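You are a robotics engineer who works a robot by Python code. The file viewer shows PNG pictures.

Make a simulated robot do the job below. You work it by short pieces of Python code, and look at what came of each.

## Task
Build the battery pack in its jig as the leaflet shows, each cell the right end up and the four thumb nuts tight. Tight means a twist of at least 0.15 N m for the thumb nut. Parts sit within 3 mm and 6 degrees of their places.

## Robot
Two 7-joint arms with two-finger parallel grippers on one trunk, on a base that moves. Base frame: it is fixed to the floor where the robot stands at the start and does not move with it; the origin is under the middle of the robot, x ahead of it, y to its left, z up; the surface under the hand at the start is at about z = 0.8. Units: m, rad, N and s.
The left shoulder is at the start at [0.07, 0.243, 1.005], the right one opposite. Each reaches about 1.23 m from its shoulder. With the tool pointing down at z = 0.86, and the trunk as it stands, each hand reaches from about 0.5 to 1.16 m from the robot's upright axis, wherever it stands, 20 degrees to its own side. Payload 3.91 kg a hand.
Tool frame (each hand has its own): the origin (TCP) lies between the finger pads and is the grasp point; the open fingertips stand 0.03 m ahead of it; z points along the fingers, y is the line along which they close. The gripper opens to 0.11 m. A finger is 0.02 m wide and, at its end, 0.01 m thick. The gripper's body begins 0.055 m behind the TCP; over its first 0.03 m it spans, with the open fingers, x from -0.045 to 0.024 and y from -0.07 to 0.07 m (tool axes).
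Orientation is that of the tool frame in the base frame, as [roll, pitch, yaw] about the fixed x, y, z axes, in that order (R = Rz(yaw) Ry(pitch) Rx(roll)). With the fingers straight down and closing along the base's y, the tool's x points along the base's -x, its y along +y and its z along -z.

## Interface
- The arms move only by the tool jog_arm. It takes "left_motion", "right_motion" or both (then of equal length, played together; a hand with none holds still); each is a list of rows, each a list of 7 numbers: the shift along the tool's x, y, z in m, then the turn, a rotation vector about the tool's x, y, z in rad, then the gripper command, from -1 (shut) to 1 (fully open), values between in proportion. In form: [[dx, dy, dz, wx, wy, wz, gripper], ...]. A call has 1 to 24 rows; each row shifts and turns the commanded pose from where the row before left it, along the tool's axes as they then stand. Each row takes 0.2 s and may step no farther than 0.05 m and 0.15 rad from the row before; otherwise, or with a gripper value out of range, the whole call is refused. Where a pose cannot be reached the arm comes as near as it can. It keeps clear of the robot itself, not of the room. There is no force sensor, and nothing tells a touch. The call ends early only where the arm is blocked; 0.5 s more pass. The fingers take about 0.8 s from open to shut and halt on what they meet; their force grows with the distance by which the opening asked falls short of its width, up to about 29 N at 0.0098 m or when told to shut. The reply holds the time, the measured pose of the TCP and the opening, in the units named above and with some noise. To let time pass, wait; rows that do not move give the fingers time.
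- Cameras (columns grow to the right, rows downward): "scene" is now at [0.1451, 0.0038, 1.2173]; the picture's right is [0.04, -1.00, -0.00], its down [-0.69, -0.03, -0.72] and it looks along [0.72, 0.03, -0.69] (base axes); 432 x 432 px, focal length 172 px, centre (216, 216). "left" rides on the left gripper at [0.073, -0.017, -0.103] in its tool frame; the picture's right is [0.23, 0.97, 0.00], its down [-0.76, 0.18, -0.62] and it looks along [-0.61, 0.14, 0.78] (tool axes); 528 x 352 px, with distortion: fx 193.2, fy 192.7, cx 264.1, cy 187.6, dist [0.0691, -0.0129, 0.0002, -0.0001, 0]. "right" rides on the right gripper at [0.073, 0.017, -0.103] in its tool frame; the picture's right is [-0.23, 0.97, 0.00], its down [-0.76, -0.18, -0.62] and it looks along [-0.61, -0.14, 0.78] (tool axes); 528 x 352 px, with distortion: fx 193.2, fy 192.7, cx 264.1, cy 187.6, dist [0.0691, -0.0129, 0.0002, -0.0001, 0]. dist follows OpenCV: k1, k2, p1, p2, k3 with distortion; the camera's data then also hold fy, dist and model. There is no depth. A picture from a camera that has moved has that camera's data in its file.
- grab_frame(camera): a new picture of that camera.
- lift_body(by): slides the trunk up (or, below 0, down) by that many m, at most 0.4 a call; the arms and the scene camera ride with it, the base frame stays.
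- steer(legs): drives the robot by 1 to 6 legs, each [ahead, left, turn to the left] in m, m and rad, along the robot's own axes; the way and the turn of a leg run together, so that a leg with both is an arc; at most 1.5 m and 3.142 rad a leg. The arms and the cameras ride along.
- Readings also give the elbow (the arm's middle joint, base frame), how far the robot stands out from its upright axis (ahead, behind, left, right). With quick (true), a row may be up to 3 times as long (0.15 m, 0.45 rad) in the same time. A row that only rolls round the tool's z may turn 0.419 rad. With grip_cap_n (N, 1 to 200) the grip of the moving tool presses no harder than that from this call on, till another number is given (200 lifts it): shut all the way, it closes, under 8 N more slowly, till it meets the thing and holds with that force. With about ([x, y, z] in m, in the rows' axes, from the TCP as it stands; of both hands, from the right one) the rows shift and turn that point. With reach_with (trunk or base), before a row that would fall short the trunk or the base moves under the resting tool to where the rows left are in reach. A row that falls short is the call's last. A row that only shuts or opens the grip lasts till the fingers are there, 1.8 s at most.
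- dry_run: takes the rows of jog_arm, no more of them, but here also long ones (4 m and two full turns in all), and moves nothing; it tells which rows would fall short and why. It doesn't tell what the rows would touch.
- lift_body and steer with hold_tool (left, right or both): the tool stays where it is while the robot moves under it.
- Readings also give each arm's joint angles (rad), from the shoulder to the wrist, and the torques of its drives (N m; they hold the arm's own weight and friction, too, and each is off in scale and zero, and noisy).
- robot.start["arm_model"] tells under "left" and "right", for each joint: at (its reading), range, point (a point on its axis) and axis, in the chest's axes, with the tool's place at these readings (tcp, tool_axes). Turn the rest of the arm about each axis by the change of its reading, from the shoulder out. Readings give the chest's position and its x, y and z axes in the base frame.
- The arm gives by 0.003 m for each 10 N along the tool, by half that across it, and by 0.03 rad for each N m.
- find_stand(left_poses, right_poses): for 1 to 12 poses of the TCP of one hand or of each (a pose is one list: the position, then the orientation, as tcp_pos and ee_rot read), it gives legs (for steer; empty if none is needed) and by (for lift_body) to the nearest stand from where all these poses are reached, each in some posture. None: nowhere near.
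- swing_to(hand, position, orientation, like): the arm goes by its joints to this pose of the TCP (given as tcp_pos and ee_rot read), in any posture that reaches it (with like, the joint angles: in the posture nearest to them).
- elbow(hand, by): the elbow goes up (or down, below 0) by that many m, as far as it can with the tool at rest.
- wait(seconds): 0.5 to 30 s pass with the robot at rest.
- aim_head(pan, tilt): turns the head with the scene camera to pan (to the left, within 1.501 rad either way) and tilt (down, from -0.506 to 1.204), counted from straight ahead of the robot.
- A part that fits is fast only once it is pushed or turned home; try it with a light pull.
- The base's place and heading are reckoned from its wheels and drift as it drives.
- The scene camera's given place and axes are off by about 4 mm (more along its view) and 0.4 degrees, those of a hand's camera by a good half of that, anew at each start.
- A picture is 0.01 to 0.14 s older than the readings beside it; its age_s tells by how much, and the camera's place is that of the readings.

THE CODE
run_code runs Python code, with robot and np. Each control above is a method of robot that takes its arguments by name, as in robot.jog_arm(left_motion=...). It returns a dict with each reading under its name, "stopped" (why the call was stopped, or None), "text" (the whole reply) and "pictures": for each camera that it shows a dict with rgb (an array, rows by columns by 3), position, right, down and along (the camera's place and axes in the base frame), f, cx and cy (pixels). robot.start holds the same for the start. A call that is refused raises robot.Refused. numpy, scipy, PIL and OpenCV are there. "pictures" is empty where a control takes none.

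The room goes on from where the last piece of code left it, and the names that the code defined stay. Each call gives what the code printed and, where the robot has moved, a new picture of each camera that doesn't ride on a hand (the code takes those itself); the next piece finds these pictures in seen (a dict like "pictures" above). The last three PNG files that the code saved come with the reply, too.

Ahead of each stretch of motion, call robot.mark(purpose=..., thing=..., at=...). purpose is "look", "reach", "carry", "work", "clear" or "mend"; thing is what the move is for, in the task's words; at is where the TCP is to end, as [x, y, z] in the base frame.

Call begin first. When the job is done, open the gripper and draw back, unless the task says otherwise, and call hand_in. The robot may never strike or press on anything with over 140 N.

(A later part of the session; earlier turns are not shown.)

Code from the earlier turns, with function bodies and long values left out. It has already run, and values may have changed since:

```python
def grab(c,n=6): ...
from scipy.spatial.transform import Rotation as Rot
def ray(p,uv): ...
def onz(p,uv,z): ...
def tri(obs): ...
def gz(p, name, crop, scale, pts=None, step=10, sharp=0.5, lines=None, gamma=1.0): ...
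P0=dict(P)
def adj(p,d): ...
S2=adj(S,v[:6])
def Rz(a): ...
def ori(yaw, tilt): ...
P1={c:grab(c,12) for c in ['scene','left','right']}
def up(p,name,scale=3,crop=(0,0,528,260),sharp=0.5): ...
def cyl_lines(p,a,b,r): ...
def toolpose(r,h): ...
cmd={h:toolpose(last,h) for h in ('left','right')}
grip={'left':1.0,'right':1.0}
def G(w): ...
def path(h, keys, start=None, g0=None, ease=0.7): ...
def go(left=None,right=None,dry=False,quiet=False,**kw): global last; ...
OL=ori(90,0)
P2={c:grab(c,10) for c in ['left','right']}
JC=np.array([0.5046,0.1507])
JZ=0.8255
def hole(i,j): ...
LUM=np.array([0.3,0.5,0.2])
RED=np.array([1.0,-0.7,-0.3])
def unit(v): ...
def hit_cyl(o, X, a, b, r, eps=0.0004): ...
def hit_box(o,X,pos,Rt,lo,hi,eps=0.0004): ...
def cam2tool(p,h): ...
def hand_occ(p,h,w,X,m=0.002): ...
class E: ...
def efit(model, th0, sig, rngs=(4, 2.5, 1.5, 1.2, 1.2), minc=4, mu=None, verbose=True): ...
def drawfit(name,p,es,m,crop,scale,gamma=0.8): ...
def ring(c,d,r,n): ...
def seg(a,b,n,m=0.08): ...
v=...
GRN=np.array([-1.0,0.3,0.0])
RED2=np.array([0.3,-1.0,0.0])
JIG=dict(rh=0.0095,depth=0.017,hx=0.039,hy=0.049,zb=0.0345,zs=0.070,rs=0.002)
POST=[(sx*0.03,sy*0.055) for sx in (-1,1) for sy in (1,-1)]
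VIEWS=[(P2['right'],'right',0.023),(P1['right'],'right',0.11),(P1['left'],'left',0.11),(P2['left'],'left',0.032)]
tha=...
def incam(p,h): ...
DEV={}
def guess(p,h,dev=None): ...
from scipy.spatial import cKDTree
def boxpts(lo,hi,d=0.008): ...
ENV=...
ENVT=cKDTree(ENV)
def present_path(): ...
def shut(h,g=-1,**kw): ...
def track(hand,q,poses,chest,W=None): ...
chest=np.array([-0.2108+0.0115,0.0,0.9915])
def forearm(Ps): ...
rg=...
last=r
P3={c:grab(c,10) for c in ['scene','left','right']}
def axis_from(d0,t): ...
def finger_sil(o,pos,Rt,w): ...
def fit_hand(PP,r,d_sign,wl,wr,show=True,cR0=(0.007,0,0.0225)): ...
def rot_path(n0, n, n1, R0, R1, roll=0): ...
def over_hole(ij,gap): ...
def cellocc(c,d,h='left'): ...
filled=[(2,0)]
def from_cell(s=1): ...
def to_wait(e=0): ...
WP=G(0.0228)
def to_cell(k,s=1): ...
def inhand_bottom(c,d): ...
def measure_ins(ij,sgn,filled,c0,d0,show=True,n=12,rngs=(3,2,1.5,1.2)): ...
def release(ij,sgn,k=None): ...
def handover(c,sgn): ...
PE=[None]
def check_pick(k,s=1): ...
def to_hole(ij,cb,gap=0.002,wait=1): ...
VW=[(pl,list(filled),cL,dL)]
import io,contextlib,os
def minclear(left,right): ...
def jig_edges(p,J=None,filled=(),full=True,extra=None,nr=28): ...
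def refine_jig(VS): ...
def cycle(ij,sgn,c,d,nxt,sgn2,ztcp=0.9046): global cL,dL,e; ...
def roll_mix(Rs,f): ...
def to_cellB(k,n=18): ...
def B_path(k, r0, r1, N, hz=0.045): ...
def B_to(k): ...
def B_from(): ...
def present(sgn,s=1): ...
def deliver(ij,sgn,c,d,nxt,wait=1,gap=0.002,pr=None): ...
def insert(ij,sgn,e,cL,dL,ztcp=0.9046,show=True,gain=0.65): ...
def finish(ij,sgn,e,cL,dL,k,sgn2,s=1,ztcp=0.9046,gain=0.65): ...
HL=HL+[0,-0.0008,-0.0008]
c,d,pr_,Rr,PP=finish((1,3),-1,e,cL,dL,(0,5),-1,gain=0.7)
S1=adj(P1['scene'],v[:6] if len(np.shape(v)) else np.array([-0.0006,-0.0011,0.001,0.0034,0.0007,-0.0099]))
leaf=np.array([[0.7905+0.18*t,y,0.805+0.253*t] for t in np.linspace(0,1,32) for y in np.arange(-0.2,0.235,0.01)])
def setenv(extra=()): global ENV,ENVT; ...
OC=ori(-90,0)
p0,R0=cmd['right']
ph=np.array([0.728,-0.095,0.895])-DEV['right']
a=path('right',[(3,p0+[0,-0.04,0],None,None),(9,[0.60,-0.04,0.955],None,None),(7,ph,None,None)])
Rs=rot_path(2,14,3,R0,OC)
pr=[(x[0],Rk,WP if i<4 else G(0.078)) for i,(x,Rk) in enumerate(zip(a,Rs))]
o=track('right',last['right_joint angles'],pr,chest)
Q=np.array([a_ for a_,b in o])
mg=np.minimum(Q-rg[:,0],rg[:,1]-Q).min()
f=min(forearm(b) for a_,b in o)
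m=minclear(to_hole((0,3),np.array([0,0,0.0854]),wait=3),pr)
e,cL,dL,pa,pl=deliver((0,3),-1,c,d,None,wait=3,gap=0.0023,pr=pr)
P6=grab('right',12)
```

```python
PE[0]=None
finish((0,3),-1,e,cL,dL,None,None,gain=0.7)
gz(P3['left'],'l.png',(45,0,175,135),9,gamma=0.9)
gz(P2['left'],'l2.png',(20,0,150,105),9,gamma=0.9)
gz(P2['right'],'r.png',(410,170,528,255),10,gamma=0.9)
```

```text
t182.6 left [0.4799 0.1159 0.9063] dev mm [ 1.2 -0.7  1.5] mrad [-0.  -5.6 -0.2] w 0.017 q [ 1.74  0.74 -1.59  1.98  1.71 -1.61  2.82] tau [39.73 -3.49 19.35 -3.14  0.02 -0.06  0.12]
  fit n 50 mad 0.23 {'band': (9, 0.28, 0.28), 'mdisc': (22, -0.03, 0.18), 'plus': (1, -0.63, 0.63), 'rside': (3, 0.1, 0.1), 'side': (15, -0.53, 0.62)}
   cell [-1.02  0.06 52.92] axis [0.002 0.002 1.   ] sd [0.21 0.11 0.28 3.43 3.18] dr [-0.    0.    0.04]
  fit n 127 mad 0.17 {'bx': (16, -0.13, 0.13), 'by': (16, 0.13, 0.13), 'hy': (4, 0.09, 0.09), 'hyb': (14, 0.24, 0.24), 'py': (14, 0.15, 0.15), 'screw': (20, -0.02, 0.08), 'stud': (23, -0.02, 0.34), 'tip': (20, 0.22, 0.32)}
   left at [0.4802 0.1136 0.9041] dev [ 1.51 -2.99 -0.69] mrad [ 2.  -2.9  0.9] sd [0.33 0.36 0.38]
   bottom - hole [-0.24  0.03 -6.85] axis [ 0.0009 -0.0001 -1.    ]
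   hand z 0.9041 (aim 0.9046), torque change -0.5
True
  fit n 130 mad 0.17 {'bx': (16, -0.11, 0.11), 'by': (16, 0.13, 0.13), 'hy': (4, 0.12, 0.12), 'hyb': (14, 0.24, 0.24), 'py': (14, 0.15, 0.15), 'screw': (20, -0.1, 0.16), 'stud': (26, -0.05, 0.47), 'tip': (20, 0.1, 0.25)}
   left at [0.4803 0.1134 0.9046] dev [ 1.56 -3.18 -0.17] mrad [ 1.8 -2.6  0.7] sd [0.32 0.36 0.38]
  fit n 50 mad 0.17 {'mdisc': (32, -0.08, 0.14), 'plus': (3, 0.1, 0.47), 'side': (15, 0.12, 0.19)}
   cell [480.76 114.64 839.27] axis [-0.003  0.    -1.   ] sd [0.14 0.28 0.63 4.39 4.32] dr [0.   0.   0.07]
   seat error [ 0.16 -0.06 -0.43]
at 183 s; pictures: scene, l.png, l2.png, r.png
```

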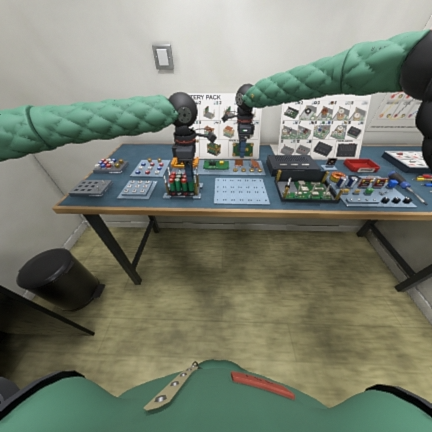

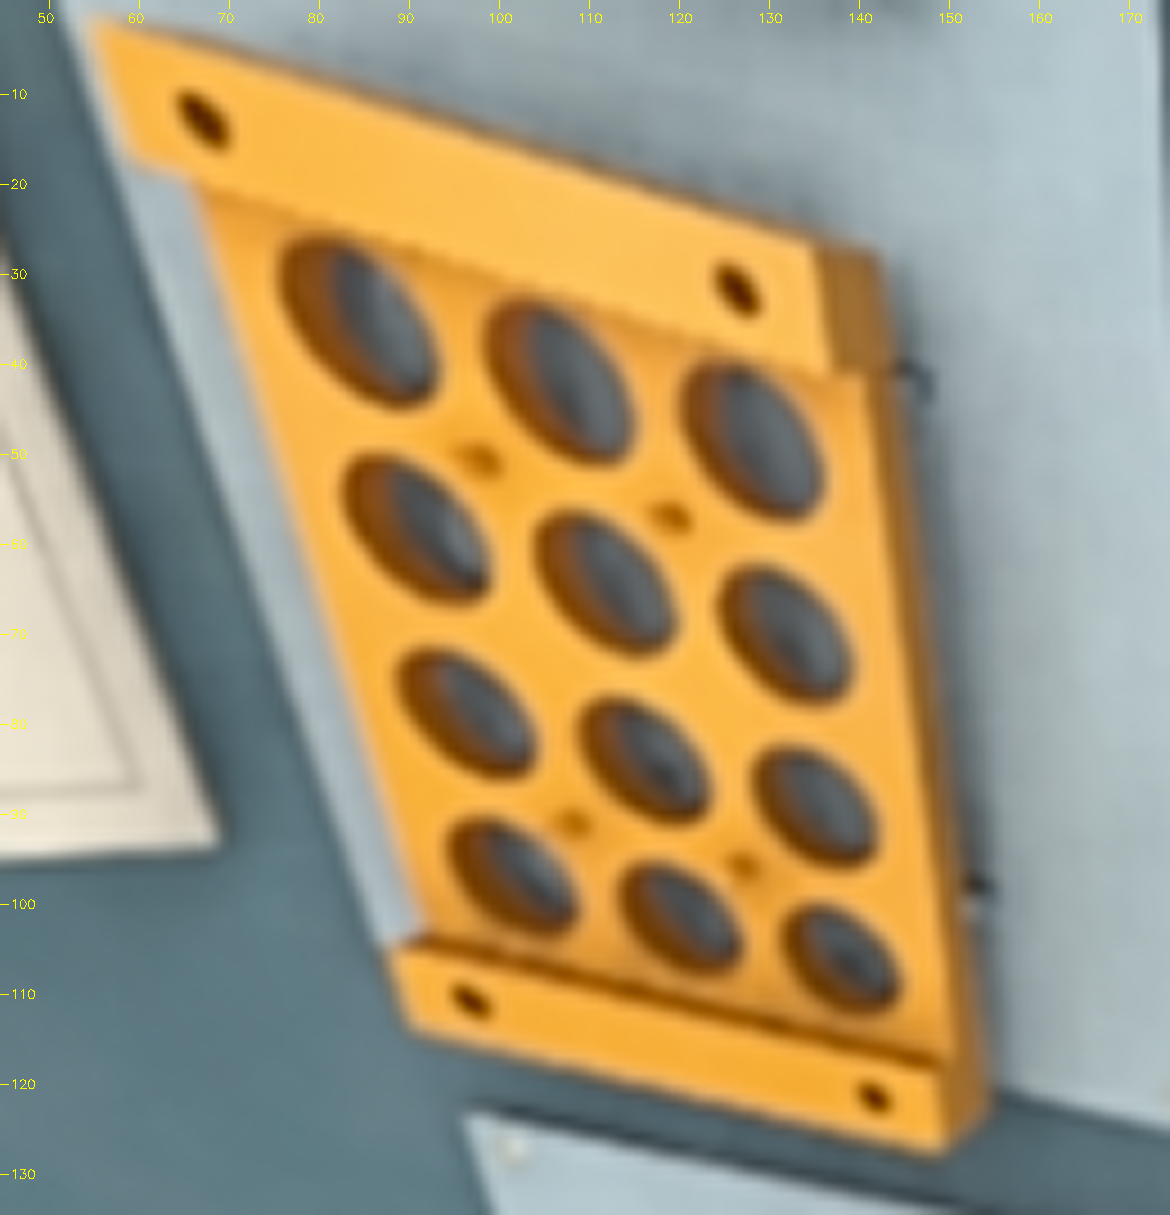

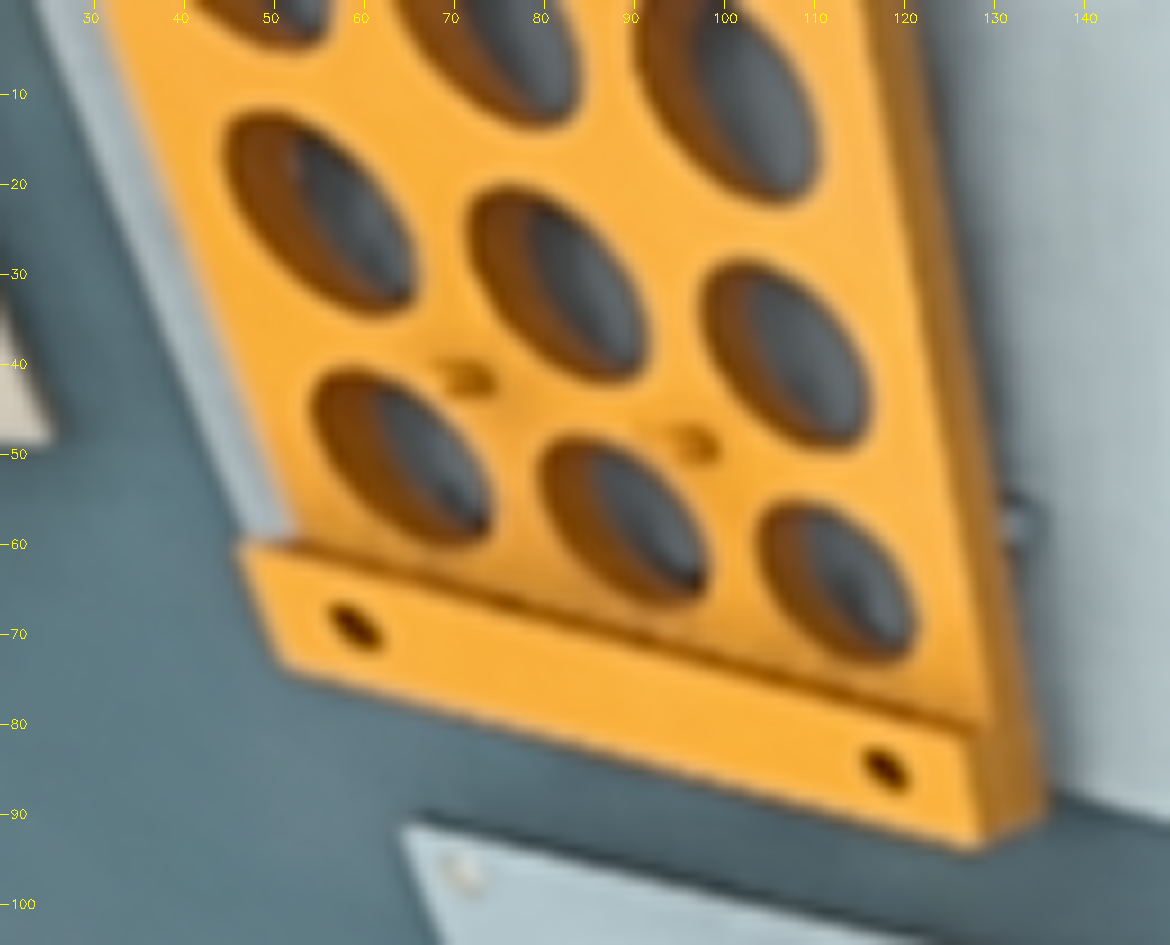

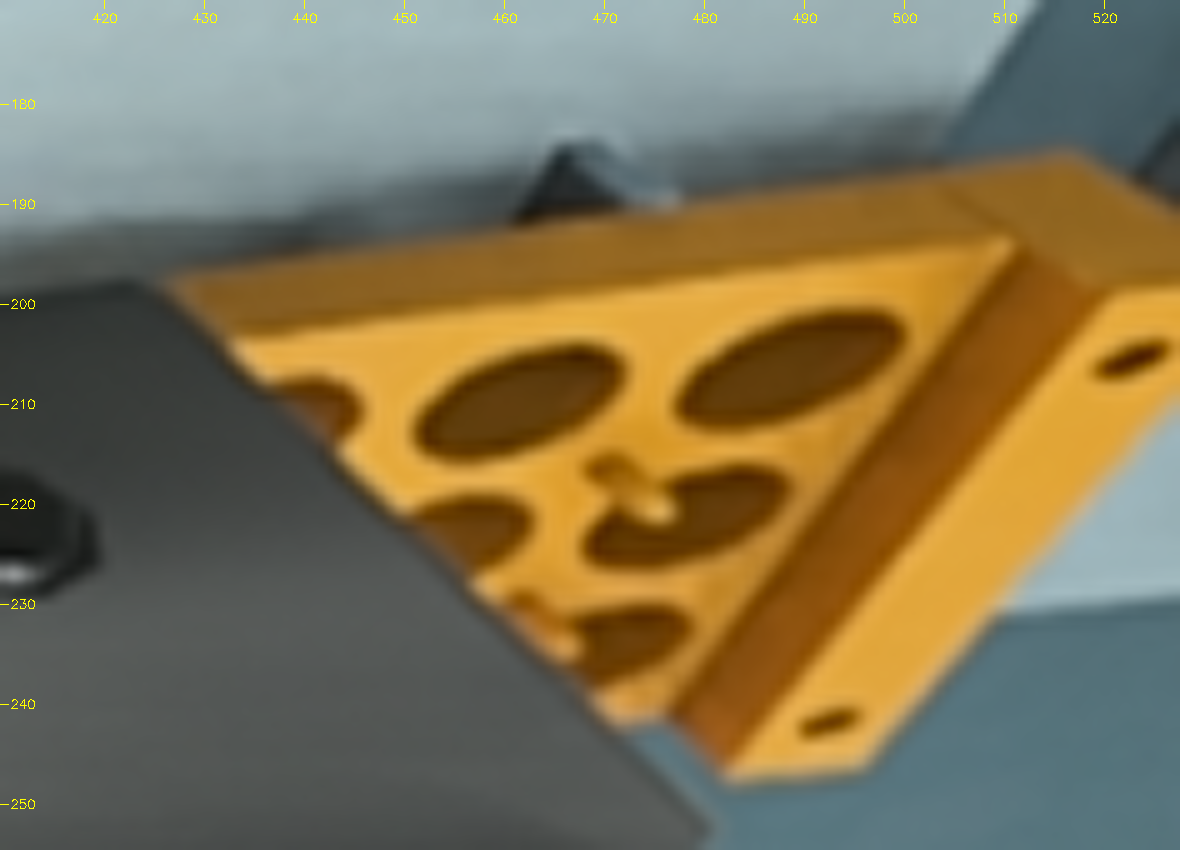

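```python
ORG=np.array([0.7,0.3,-1.0]);ORL=np.array([0.5,0.5,0.0])
OR=dict(ro=0.0095,td=0.010,hr=0.010,ox=0.040,oy=0.062,yi=0.048,rsh=0.0028,rp=0.0015,hp=0.006)
PINS=[(sx*0.012,sy*0.024) for sx in (-1,1) for sy in (1,-1)]
def xf(es,pos,Rt):
    for e in es: e.X=pos+e.X@Rt.T; e.T=e.T@Rt.T; e.O=e.O@Rt.T
    return es
def orange_edges(p,pos,Rt,O_=None,full=True,extra=None,holes=True,nr=24):
    Q=O_ or OR;o=Rt.T@(p['position']-pos);Z=np.array([0,0,1.]);es=[];px=np.linalg.norm(o)/193;Z0=np.zeros(3);I=np.eye(3)
    if holes:
      for i in range(3):
        for j in range(4):
            c=np.array([0.024*(i-1),0.036-0.024*j,0]);X,T,O=ring(c,Z,Q['ro'],nr);es.append(E(X,T,O,ORL,tag='orim'))
            Xf=X-Z*Q['td'];q=Xf+(o-Xf)*(Q['td']/(o[2]+Q['td']));ins=Q['ro']-np.linalg.norm((q-c)[:,:2],axis=1)
            if holes==True: es.append(E(Xf,T,O,ORG,vis=ins>2.5*px,tag='olow',w=0.5))
    for sx,sy in POST:
        X,T,O=ring((sx,sy,Q['hr']),Z,Q['rsh'],10);es.append(E(X,T,O,ORL,tag='osh'))
    def edge(a,b,O,n1,n2,n):
        X,T=seg(a,b,n,0.1);f1=(o-X[0])@np.array(n1)>0;f2=(o-X[0])@np.array(n2)>0
        if f1 and f2: es.append(E(X,T,np.array(n1)-np.array(n2),ORL,tag='ocrease',w=0.6,vis=np.full(n,abs(unit(o-X[n//2])@np.array(n2))*Q['td']>2.2*px)))
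        else: es.append(E(X,T,O,ORG,tag='osil',vis=np.full(n,f1 or f2)))
    for s in (1,-1):
        ox,oy,yi,hr,td=Q['ox'],Q['oy'],Q['yi'],Q['hr'],Q['td']
        edge((s*ox,-yi,0),(s*ox,yi,0),(-s,0,-0.3),(0,0,1),(s,0,0),18)
        edge((-ox,s*oy,hr),(ox,s*oy,hr),(0,-s,-0.3),(0,0,1),(0,s,0),16)
        X,T=seg((s*ox,-oy,-td),(s*ox,oy,-td),18);es.append(E(X,T,(0,0,1),ORG,tag='obot',vis=np.full(18,(o[0]*s-ox)/np.linalg.norm(o)*td>2*px)))
        X,T=seg((-ox,s*oy,-td),(ox,s*oy,-td),14);es.append(E(X,T,(0,0,1),ORG,tag='obot',vis=np.full(14,(o[1]*s-oy)/np.linalg.norm(o)*(td+hr)>2*px)))
        X,T=seg((-ox,s*yi,hr),(ox,s*yi,hr),14);es.append(E(X,T,(0,s,0),ORL,tag='oin',vis=np.full(14,(yi-o[1]*s)/np.linalg.norm(o)*hr>2.2*px),w=0.6))
        for t in (1,-1): edge((t*ox,s*yi,hr),(t*ox,s*oy,hr),(-t,0,-0.3),(0,0,1),(t,0,0),4)
    if full:
        for e in es:
            hid=np.zeros(len(e.X),bool)
            if e.tag in('orim','olow') or (e.tag in('osil','ocrease') and abs(e.X[0,2])<1e-6):
                for s in (1,-1): hid|=hit_box(o,e.X,Z0,I,(-Q['ox']-0.001,min(s*(Q['yi']-0.001),s*Q['oy']),0),(Q['ox']+0.001,max(s*(Q['yi']-0.001),s*Q['oy']),Q['hr']+0.001))
                for a,b in PINS: hid|=hit_cyl(o,e.X,(a,b,0),(a,b,Q['hp']+0.001),Q['rp']+0.001)
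            if extra: hid|=extra(pos+e.X@Rt.T)
            e.vis=e.vis&~hid
    return xf(es,pos,Rt)
OK_=['ro','td','hr','ox','oy','yi','rsh']
VS=[(adj(VIEWS[n][0],tha[6*n:6*n+6]),VIEWS[n][1],VIEWS[n][2],True) for n in range(4)]+[(P0['left'],'left',0.11,False),(P0['right'],'right',0.11,False),(adj(P3['left'],[-0.002,-0.002,-0.001,0,0,0]),'left',0.032,False)]
def m_or(th,full):
    Q=dict(OR,**dict(zip(OK_,th[:7])));pos=np.array([0.706,0.1765,0.8238])+th[7:10];Rt=Rot.from_rotvec(th[10:13]).as_matrix();out=[]
    for n,(p0,h,w,jg) in enumerate(VS):
        p=adj(p0,th[13+6*n:19+6*n]);oc=lambda X:hand_occ(p,h,w,X)
        es=orange_edges(p,pos,Rt,Q,full,oc)
        if jg: es+=jig_edges(p,full=full,extra=oc)
        out.append((p,es))
    return out
th0=np.concatenate([[OR[k] for k in OK_],np.zeros(6),np.zeros(6*len(VS))]); th0[12]=-0.008
tho,sd,M=efit(m_or,th0,[0.0005,0.002,0.002,0.001,0.001,0.001,0.0005]+[0.003]*3+[0.003,0.003,0.02]+([0.001]*3+[0.003]*3)*4+([0.003]*3+[0.005]*3)*3,rngs=(4,3,2,1.5,1.2))
OR.update(dict(zip(OK_,tho[:7])));print({k:round(float(OR[k])*1000,2) for k in OR}); OPOS=np.array([0.706,0.1765,0.8238])+tho[7:10];OROT=Rot.from_rotvec(tho[10:13]).as_matrix();print(OPOS,tho[10:13]); print(np.round(tho[13:].reshape(-1,6)*1000,1))
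mo=m_or(tho,True);drawfit('l.png',*mo[6],M[6],(45,0,175,135),9)
p=mo[0][0];gz(p,'r.png',(410,170,528,255),10,lines=sum([cyl_lines(p,OPOS+OROT@[a,b,0],OPOS+OROT@[a,b,OR['hp']],OR['rp']) for a,b in PINS],[]))
```

```text
fit n 2818 mad 0.12 {'bx': (40, 0.13, 0.32), 'by': (34, 0.7, 0.7), 'floor': (50, 0.18, 0.18), 'hx': (64, 0.03, 0.16), 'hy': (35, -0.03, 0.14), 'hyb': (23, -0.08, 0.08), 'obot': (45, 0.11, 0.26), 'ocrease': (44, 0.15, 0.15), 'oin': (1, -0.0, 0.0), 'olow': (101, -0.19, 0.19), 'orim': (1354, 0.03, 0.1), 'osh': (150, 0.01, 0.1), 'osil': (183, -0.05, 0.09), 'py': (28, 0.58, 0.58), 'rim': (486, 0.05, 0.11), 'screw': (30, -0.05, 0.46), 'stud': (63, -0.1, 0.19), 'tip': (87, 0.1, 0.27)}
{'ro': 8.99, 'td': 9.56, 'hr': 8.5, 'ox': 39.99, 'oy': 62.36, 'yi': 48.0, 'rsh': 2.39, 'rp': 1.5, 'hp': 6.0}
[0.7106 0.1736 0.8248] [-0.0018  0.0005 -0.0137]
[[ 0.2  0.1 -0.2  0.1 -0.9  2. ]
 [-0.7 -0.4 -0.1  0.4 -2.3  0.6]
 [ 0.   0.  -0.8 -0.8 -0.1  1.7]
 [ 0.4 -0.2  0.2  0.4  0.8  0.8]
 [ 3.  -1.9  0.5 -1.3 -2.1 -1.1]
 [ 2.3 -2.1 -0.4  0.3 -4.1 -1.3]
 [-1.4  0.3  1.  -1.5  1.4  1.3]]
at 183 s; pictures: l.png, r.png
```

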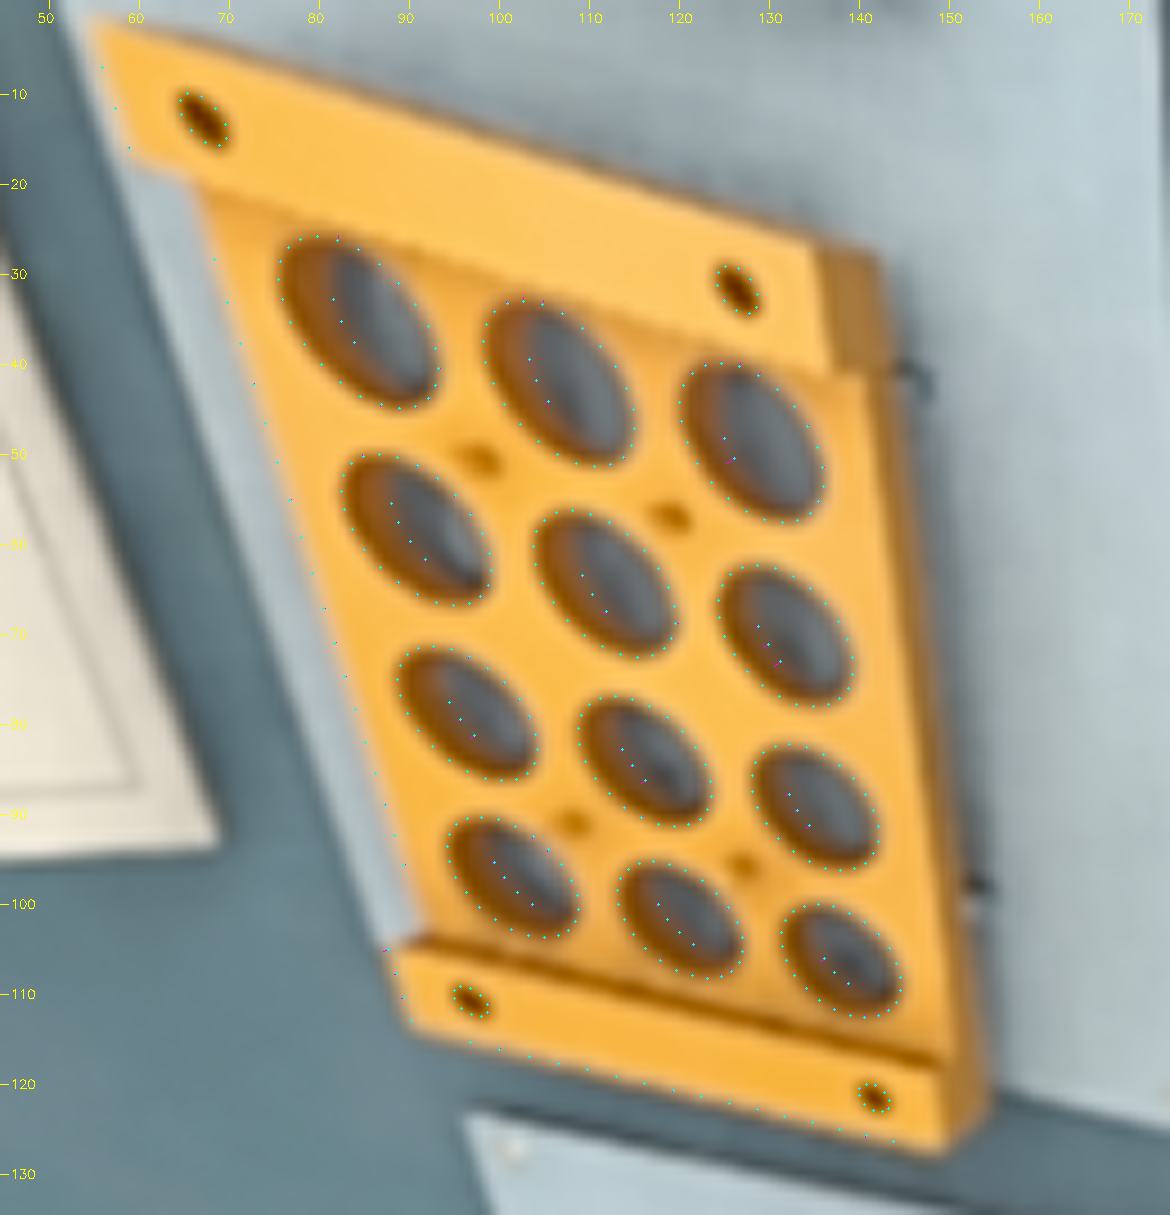

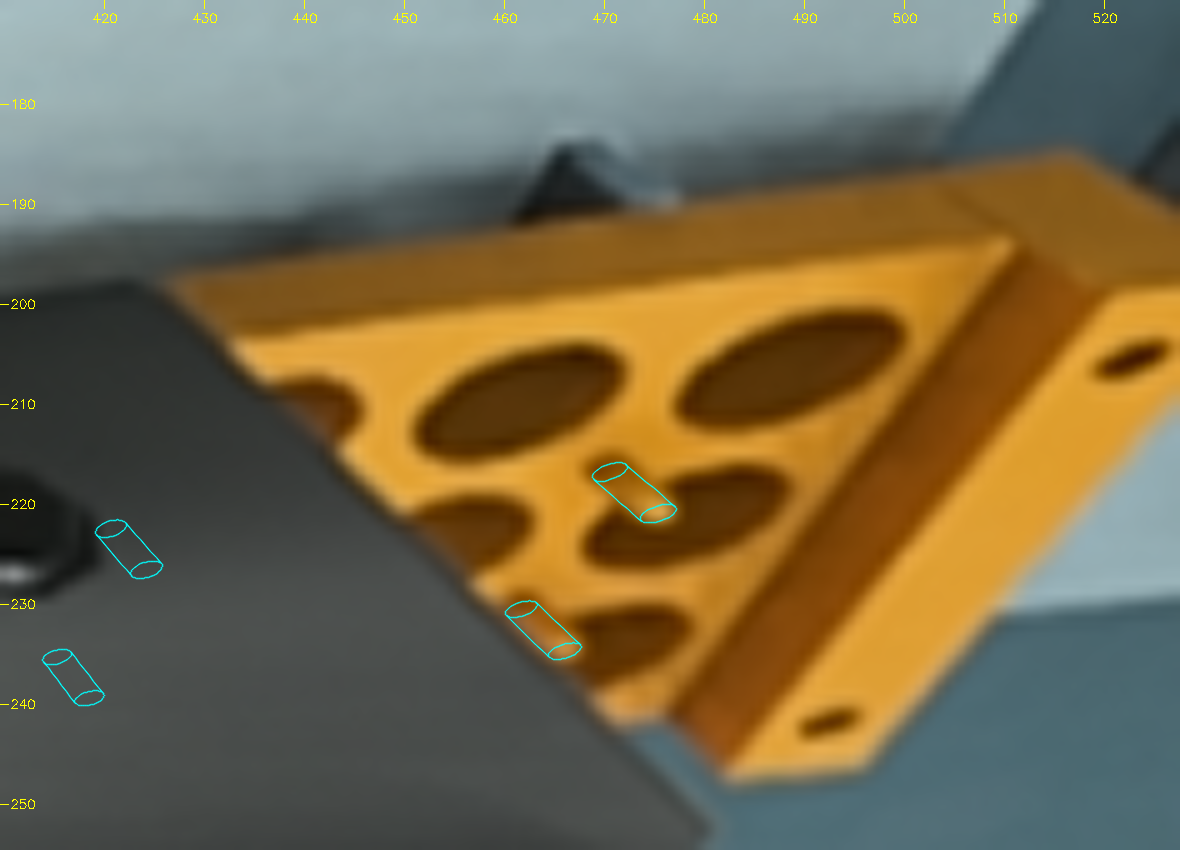

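```python
OR.update(td=0.0098,hr=0.0086)
DEV['left']=np.array([0.0015,-0.003,-0.0005])
gp=OPOS+[0,0,-OR['td']-0.004+0.03]; t=gp-DEV['left']; OLo=Rz(np.degrees(tho[12])-0.08)@OL
p0=cmd['left'][0]
kl=[(3,p0+[0,0,0.035],None,None),(6,[0.62,0.155,0.935],OLo,G(0.097)),(4,t+[0,0,0.04],None,None),(4,t,None,None)]
setenv([boxpts((0.66,-0.04,0.80),(0.74,0.09,0.832))]); print(minclear(kl,None))
robot.mark(purpose='reach',thing='orange cell holder',at=list(map(float,t)))
go(kl)
def fit_orange(p,pos0,R0,h,w,sig=(0.003,0.003,0.003,0.004,0.004,0.01),holes=True,name=None,crop=(130,0,400,215),scale=5,rngs=(5,3,2,1.5,1.2),occ=None):
    def m(th,full):
        return [(p,orange_edges(p,pos0+th[:3],Rot.from_rotvec(th[3:]).as_matrix()@R0,None,full,lambda X:hand_occ(p,h,w,X)|(occ(X) if occ else False),holes))]
    th,sd,M=efit(m,np.zeros(6),sig,rngs=rngs)
    if name: drawfit(name,*m(th,True)[0],M[0],crop,scale)
    return pos0+th[:3],Rot.from_rotvec(th[3:]).as_matrix()@R0,sd
pa=grab('left',10); pg=guess(pa,'left')
po,Ro,sd=fit_orange(pg,OPOS,OROT,'left',0.097,name='l.png')
pos,Rt=cam2tool(pg,'left'); print('in tool',1000*Rt.T@(po-pos),1000*Rot.from_matrix(Ro@(OL.T@Rt).T if False else Ro@(Rt@OL.T).T).as_rotvec(),sd*1000)
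```

```text
{'Lbody': 60, 'Lfing': 6, 'Rbody': 78, 'Rfing': 46, 'LR': 62}
t187.4 left [0.7122 0.176  0.844 ] dev mm [ 3.1 -0.6  2.5] mrad [-1.1 -6.6 -5.1] w 0.0971 q [ 1.66  0.59 -1.63  1.39  1.63 -1.56  2.35] tau [50.64 -3.02 20.13 -2.8   0.18 -0.12  0.08]
  fit n 394 mad 0.24 {'olow': (84, -0.23, 0.26), 'orim': (252, -0.23, 0.23), 'osh': (16, -0.34, 0.34), 'osil': (42, -0.21, 0.22)}
in tool [ 0.1712 -0.587  17.7501] [0.5898 1.5751 3.6634] [0.0409 0.0706 0.1213 2.283  2.7618 1.1392]
at 187 s; pictures: scene, l.png
```

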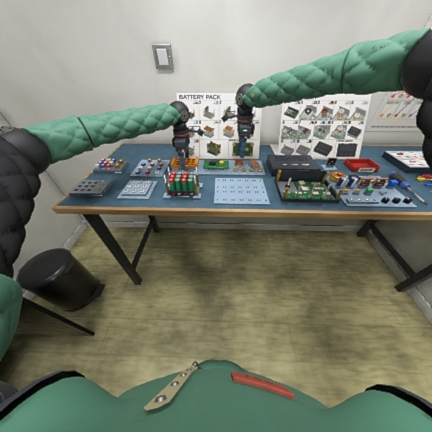

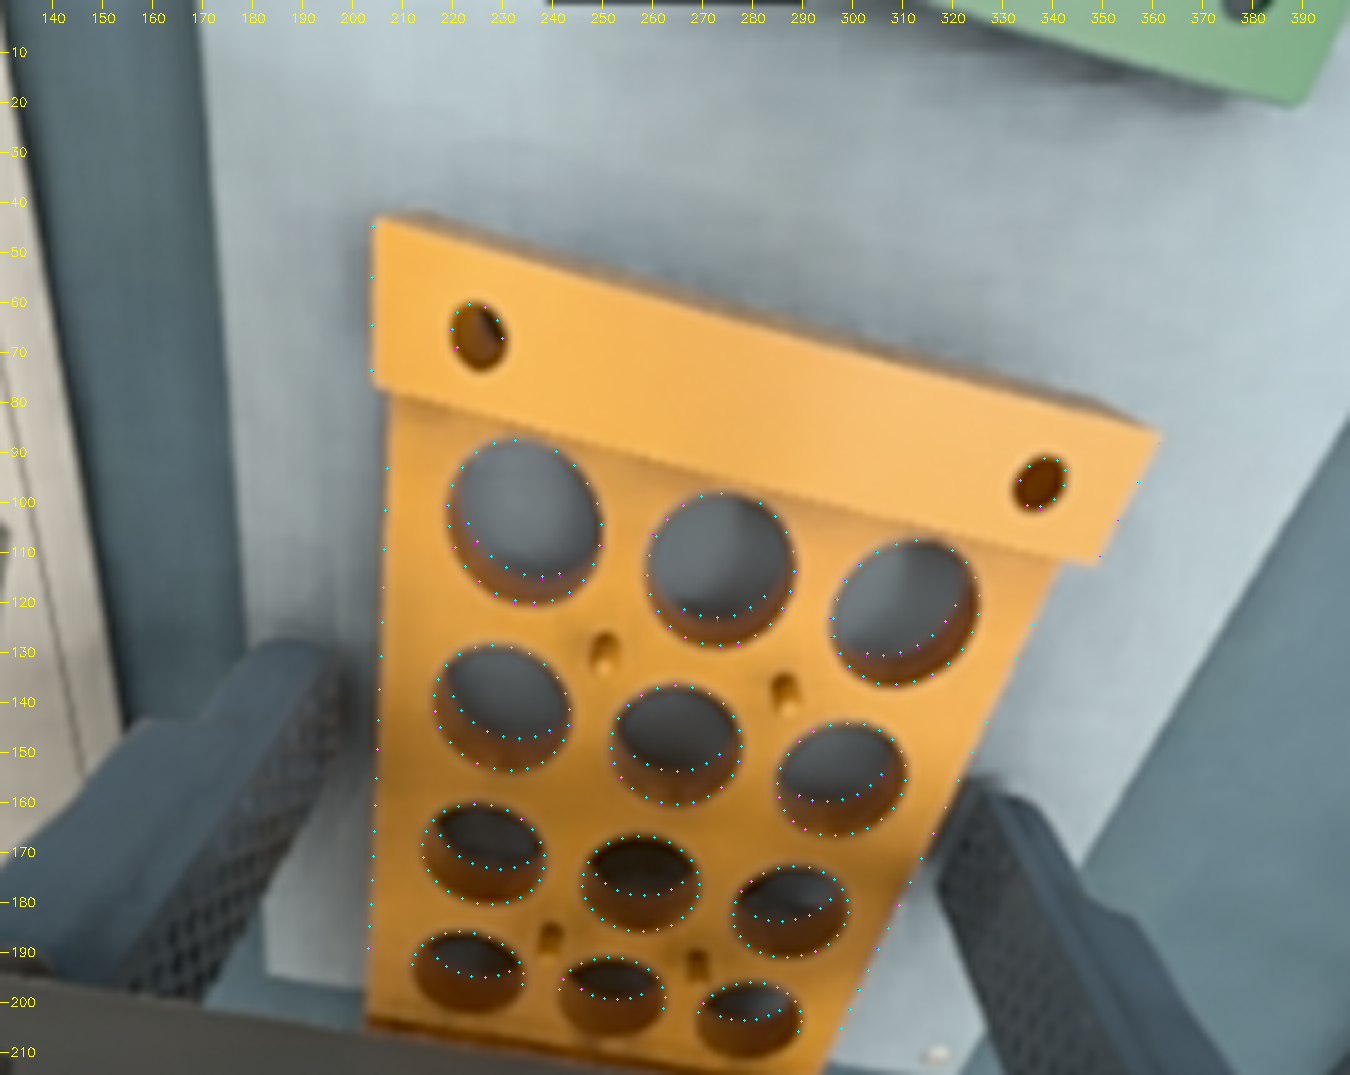

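```python
OR.update(ro=0.00915,rsh=0.0026,ox=0.0399)
r=shut('left'); assert 0.076<r['left_grip_width']<0.082
pa=grab('left',10); pt=incam(pa,'left')
oT,oR,sd=fit_orange(pt,np.array([0.0002,0,0.0177]),OL.T,'left',0.08,sig=(0.001,0.001,0.001,0.005,0.005,0.005)); print(oT*1000,1000*Rot.from_matrix(OL@oR).as_rotvec())
DEV['left']=np.array([0.0015,-0.003,0.0002])
ZS=JZ+JIG['zs']
t=np.array([JC[0],JC[1],ZS+0.004+OR['td']])-OL@oT-DEV['left']; p0=cmd['left'][0]
OLp=Rz(-0.08)@OL
kl=[(3,p0+[0,0,0.035],None,-1),(4,[0.63,0.165,0.938],None,None),(5,t+[0.004,0,0.014],OLp,None),(3,t,None,None)]
for x,Rk,g in path('left',kl): print(np.round(x,3),end=' ')
robot.mark(purpose='carry',thing='orange cell holder',at=list(map(float,t)))
go(kl)
pa=grab('left',12); gz(pa,'l.png',(150,0,400,215),6)
```

```text
t189.0 left [0.7108 0.1762 0.8448] dev mm [ 1.7 -0.4  3.3] mrad [-1.1 -3.6 -4.1] w 0.0794 q [ 1.66  0.58 -1.63  1.38  1.63 -1.56  2.35] tau [49.89 -3.17 19.64 -2.96  0.13 -0.1   0.  ]
  fit n 392 mad 0.13 {'olow': (87, 0.04, 0.19), 'orim': (253, -0.08, 0.13), 'osh': (20, -0.29, 0.29), 'osil': (32, 0.01, 0.08)}
[ 0.4728 -0.0218 18.3401] [0.7955 0.8526 4.5973]
[0.709 0.177 0.849] [0.709 0.177 0.863] [0.709 0.177 0.876] [0.697 0.175 0.893] [0.677 0.172 0.912] [0.653 0.168 0.928] [0.63  0.165 0.938] [0.604 0.162 0.938] [0.575 0.16  0.939] [0.546 0.157 0.939] [0.522 0.155 0.939] [0.507 0.154 0.939] [0.505 0.154 0.935] [0.504 0.154 0.929] [0.503 0.154 0.925] t192.3 left [0.5045 0.1557 0.9272] dev mm [1.4 1.5 2. ] mrad [-0.  -7.6 -0.8] w 0.0794 q [ 1.77  0.78 -1.58  1.93  1.73 -1.64  2.72] tau [40.22 -3.66 20.58 -4.24  0.02  0.09  0.07]
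at 192 s; pictures: scene, l.png
```

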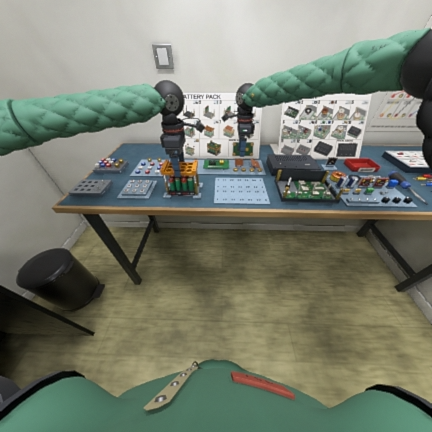

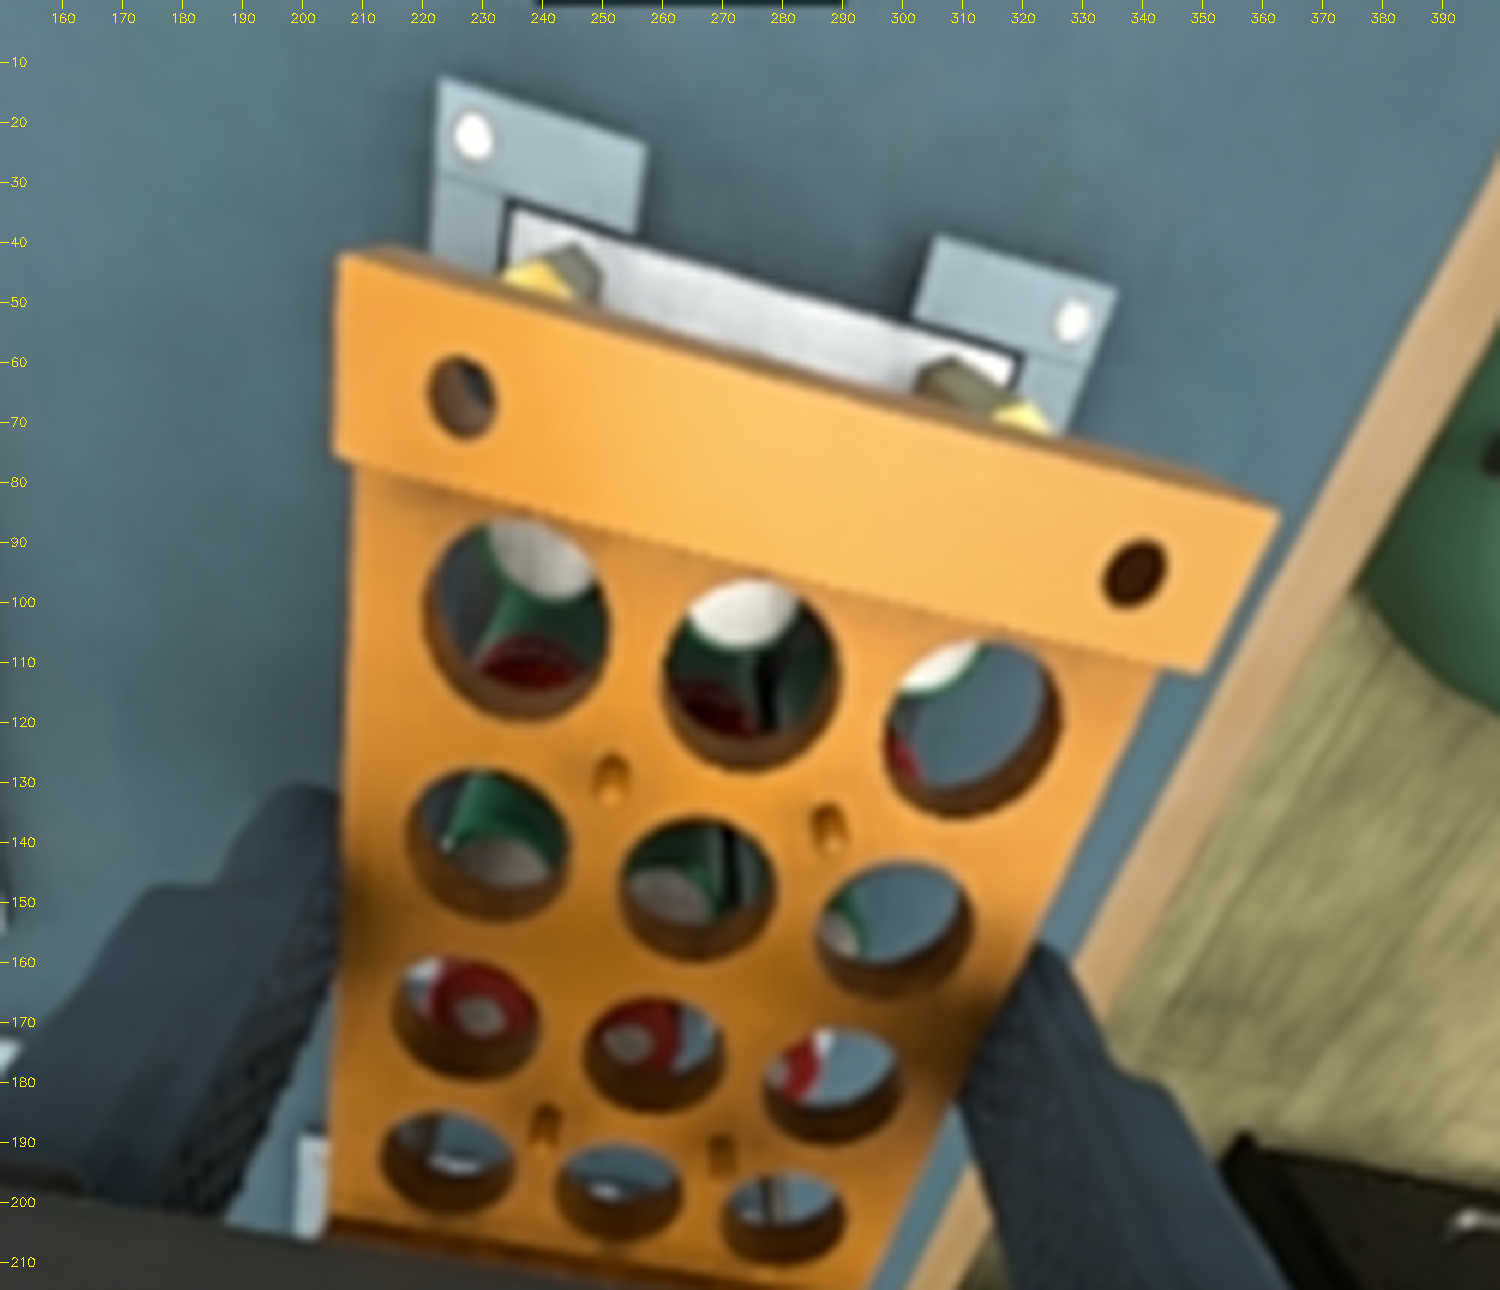

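```python
CT=0.8718  # cell tops
HC=np.array([[0.024*(i-1),0.036-0.024*j] for i in range(3) for j in range(4)])
def orange_occ(o,X,pos,Rt,m=0.0012):
    oo=Rt.T@(o-pos);Y=(X-pos)@Rt;V=Y-oo
    thru=np.zeros(len(X),bool)
    a=(oo+V*((0-oo[2])/V[:,2])[:,None])[:,:2];b=(oo+V*(np.minimum(1,(-OR['td']-oo[2])/V[:,2]))[:,None])[:,:2]
    for c in HC: thru|=(np.linalg.norm(a-c,axis=1)<OR['ro']-m)&(np.linalg.norm(b-c,axis=1)<OR['ro']-m)
    hid=hit_box(o,X,pos,Rt,(-OR['ox']-m,-OR['oy']-m,-OR['td']),(OR['ox']+m,OR['oy']+m,0))&~thru
    for s in (1,-1): hid|=hit_box(o,X,pos,Rt,(-OR['ox']-m,min(s*(OR['yi']-m),s*(OR['oy']+m)),0),(OR['ox']+m,max(s*(OR['yi']-m),s*(OR['oy']+m)),OR['hr']))
    return hid
def celltop_edges(p,full=True,extra=None):
    es=[];Z=np.array([0,0,1.])
    for i in range(3):
        for j in range(4):
            c=hole(i,j);c[2]=CT
            if j%2: X,T,O=ring(c,Z,0.00755,24);es.append(E(X,T,O,GRN,tag='cminus',w=0.6))
            else:
                X,T,O=ring(c,Z,0.0035,14);es.append(E(X,T,-O,-RED2,tag='cterm',w=0.6))
                X,T,O=ring(c-Z*0.0012,Z,0.0086,24);es.append(E(X,T,-O,RED,tag='cred',w=0.4,vis=(unit(p['position']-X)*O).sum(1)<0))
    if full and extra:
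        for e in es: e.vis=e.vis&~extra(e.X)
    return es
def mirror_end(p,full=True,extra=None):
    # brackets and plate at the jig's left end
    C=np.array([JC[0],JC[1],JZ]);J=JIG;Z=np.array([0,0,1.]);es=[];o=p['position']
    X,T=seg(C+[-0.021,J['py'],J['zp']],C+[0.021,J['py'],J['zp']],14); es.append(E(X,T,(0,-1,0),LUM,tag='pyL'))
    for s in (1,-1):
        X,T,O=ring(C+[s*J['sx'],J['sy'],J['zbr']],Z,J['rsc'],10); es.append(E(X,T,-O,np.array([1.,0,-0.3]),tag='screwL'))
        X,T=seg(C+[s*J['bx'],J['by'],J['zbr']],C+[s*J['bx'],J['by']-0.028,J['zbr']],8); es.append(E(X,T,(-s,0,0),LUM,tag='bxL',w=0.7))
        X,T=seg(C+[s*J['bx'],J['by'],J['zbr']],C+[s*(J['bx']-0.028),J['by'],J['zbr']],8); es.append(E(X,T,(0,-1,0),LUM,tag='byL',w=0.7))
    if full:
        for e in es:
            hid=hit_box(o,e.X,C,np.eye(3),(-0.04,-0.049,-0.018),(0.04,0.049,0.047))
            for sx,sy in POST: hid|=hit_cyl(o,e.X,C+[sx,sy,-0.02],C+[sx,sy,J['zb']+0.001],0.0075)|hit_cyl(o,e.X,C+[sx,sy,0],C+[sx,sy,J['zs']+0.002],0.004)
            if extra: hid|=extra(e.X)
            e.vis=e.vis&~hid
    return es
def readrot(h): return toolpose(last,h)[1]
def place_orange_meas(show=True,rngs=(4,3,2,1.5,1.2)):
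    global oT,oR
    pa=grab('left',12); pt=incam(pa,'left')
    oT,oR,sd=fit_orange(pt,oT,oR,'left',0.08,sig=(0.0005,0.0005,0.0005,0.005,0.005,0.005),rngs=(2,1.5,1.2)); print('   in hand',oT*1000,1000*Rot.from_matrix(OL@oR).as_rotvec())
    p0=guess(pa,'left')
    def m(th,full):
        p=adj(p0,th);pos,Rt=cam2tool(p,'left')
        oc=lambda X:hand_occ(p,'left',0.08,X)|orange_occ(p['position'],X,pos+Rt@oT,Rt@oR)
        return [(p,jig_edges(p,filled=filled,full=full,extra=oc)+celltop_edges(p,full,oc)+mirror_end(p,full,oc))]
    th,sd,M=efit(m,np.zeros(6),[0.003]*3+[0.003]*3,rngs=rngs)
    p,es=m(th,True)[0];pos,Rt=cam2tool(p,'left');DEV['left']=pos-cmd['left'][0]
    if show: drawfit('l.png',p,es,M[0],(150,0,400,215),6)
    po,Ro=pos+Rt@oT,Rt@oR; b=po-Ro[:,2]*OR['td']; e=b-[JC[0],JC[1],ZS]; rv=Rot.from_matrix(Ro).as_rotvec()
    print('   dev',np.round(DEV['left']*1000,2),'tool mrad',np.round(1000*Rot.from_matrix(Rt@cmd['left'][1].T).as_rotvec(),1),'sd',np.round(sd*1000,2)); print('   holder bottom - stud tips',np.round(e*1000,2),'mrad',np.round(rv*1000,1))
    return e,rv,p
e,rv,p=place_orange_meas()
```

```text
fit n 358 mad 0.17 {'olow': (69, -0.59, 0.61), 'orim': (237, -0.1, 0.13), 'osh': (20, -0.25, 0.25), 'osil': (32, 0.07, 0.1)}
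   in hand [ 0.5014 -0.026  18.2971] [0.0403 2.7566 4.9562]
  fit n 131 mad 0.13 {'bx': (10, 0.14, 0.14), 'by': (16, -0.02, 0.06), 'cminus': (40, 0.06, 0.17), 'cred': (6, -0.16, 0.2), 'cterm': (24, 0.13, 0.27), 'hx': (1, 0.45, 0.45), 'py': (14, 0.04, 0.09), 'screw': (20, -0.02, 0.13)}
   dev [ 1.52 -1.98  0.63] tool mrad [ 0.5 -3.1  2.6] sd [0.51 0.55 0.36 2.48 2.34 1.63]
   holder bottom - stud tips [0.09 1.01 4.47] mrad [ 0.5 -0.4  6.2]
at 192 s; pictures: l.png
```

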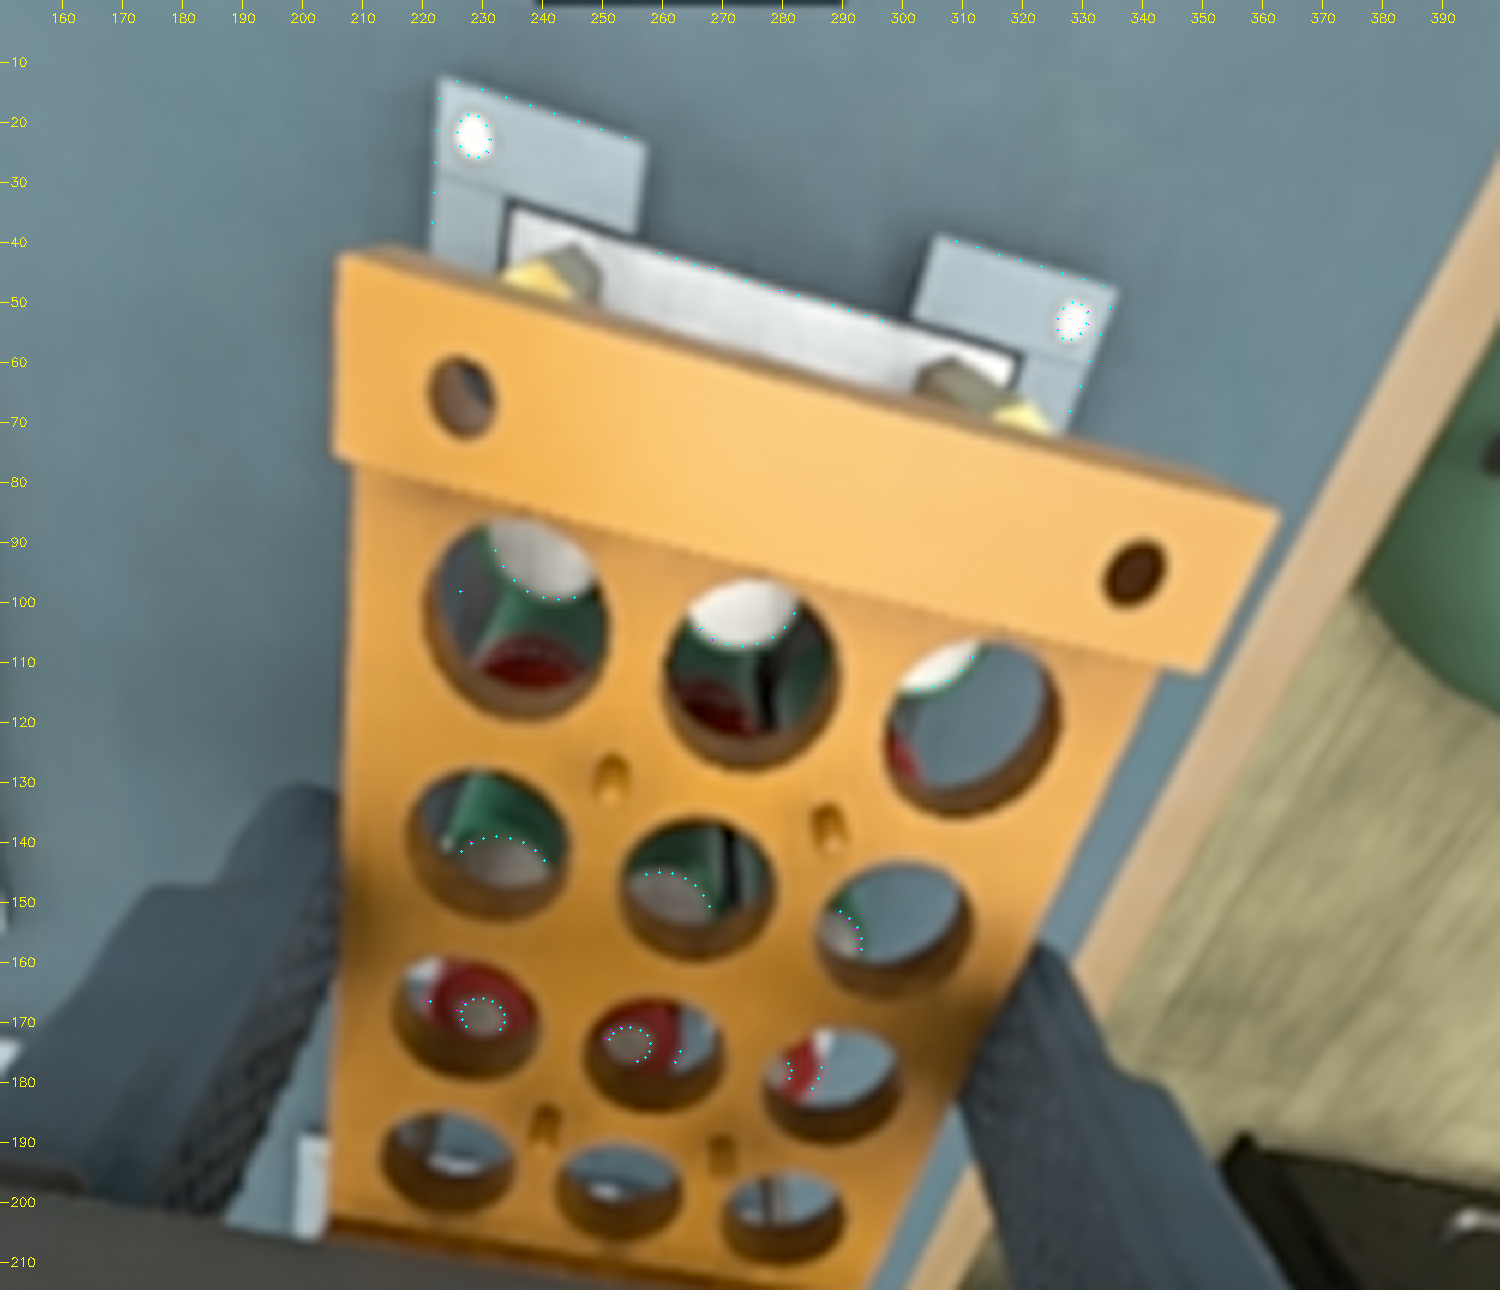

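```python
import inspect
print(cmd, grip, DEV)
e,rv,p=place_orange_meas()
print(e,rv)
print(last['text'][:1500])
```

```text
{'left': (array([0.5031, 0.1542, 0.9252]), array([[-0.0014, -1.    ,  0.    ],
       [-1.    ,  0.0014,  0.    ],
       [ 0.    ,  0.    , -1.    ]])), 'right': (array([ 0.729 , -0.0949,  0.8974]), array([[-0.,  1.,  0.],
       [ 1.,  0.,  0.],
       [ 0.,  0., -1.]]))} {'left': -1, 'right': 0.4181818181818182} {'right': array([-0.001 , -0.0001, -0.0024]), 'left': array([ 0.0015, -0.002 ,  0.0006])}
  fit n 360 mad 0.17 {'olow': (71, -0.61, 0.65), 'orim': (237, -0.09, 0.13), 'osh': (20, -0.24, 0.24), 'osil': (32, 0.06, 0.12)}
   in hand [ 0.5017 -0.0267 18.3   ] [-0.1499  3.685   5.0836]
  fit n 131 mad 0.14 {'bx': (10, 0.14, 0.14), 'by': (16, -0.02, 0.05), 'cminus': (40, 0.07, 0.17), 'cred': (6, -0.19, 0.21), 'cterm': (24, 0.11, 0.26), 'hx': (1, 0.44, 0.44), 'py': (14, 0.04, 0.09), 'screw': (20, -0.02, 0.15)}
   dev [ 1.52 -1.96  0.6 ] tool mrad [ 0.3 -3.1  2.6] sd [0.51 0.55 0.36 2.49 2.34 1.63]
   holder bottom - stud tips [0.08 1.02 4.44] mrad [0.1 0.6 6.3]
[0.0001 0.001  0.0044] [0.0001 0.0006 0.0063]
time_s: 192.3
left_tcp_pos: [0.5045, 0.1557, 0.9272]
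left_ee_rot: [-3.134, 0.0, -1.573]
left_grip_width: 0.0794
left_joint angles: [1.768, 0.78, -1.583, 1.927, 1.73, -1.635, 2.724]
left_joint torques: [40.22, -3.66, 20.58, -4.24, 0.02, 0.09, 0.07]
left_elbow: [0.2582, 0.5921, 1.0855]
right_tcp_pos: [0.7306, -0.091, 0.8949]
right_ee_rot: [3.14, -0.002, 1.575]
right_grip_width: 0.0774
right_joint angles: [2.025, 0.319, -2.203, 1.26, -1.0, 1.283, -0.86]
right_joint torques: [59.16, -1.73, 16.22, -8.29, 0.13, 0.38, -0.27]
right_elbow: [0.3302, -0.3888, 1.2141]
left joints allow a turn about the tool's z of: [5.585, -0.349]
trunk travel left (down, up): [-0.45, 0.49]
robot x, y, heading: [-0.217, -0.0004, -0.004]
stands out: [1.012, 0.27, 0.677, 0.483]
chest position: [-0.2069, 0.0007, 1.0027]
chest axes: [[0.9999, -0.005, -0.0111], [0.005, 1.0, -0.0014], [0.0111, 0.0013, 0.9999]]
head pan, tilt: [0.042, 0.757]
at 192 s; pictures: l.png
```

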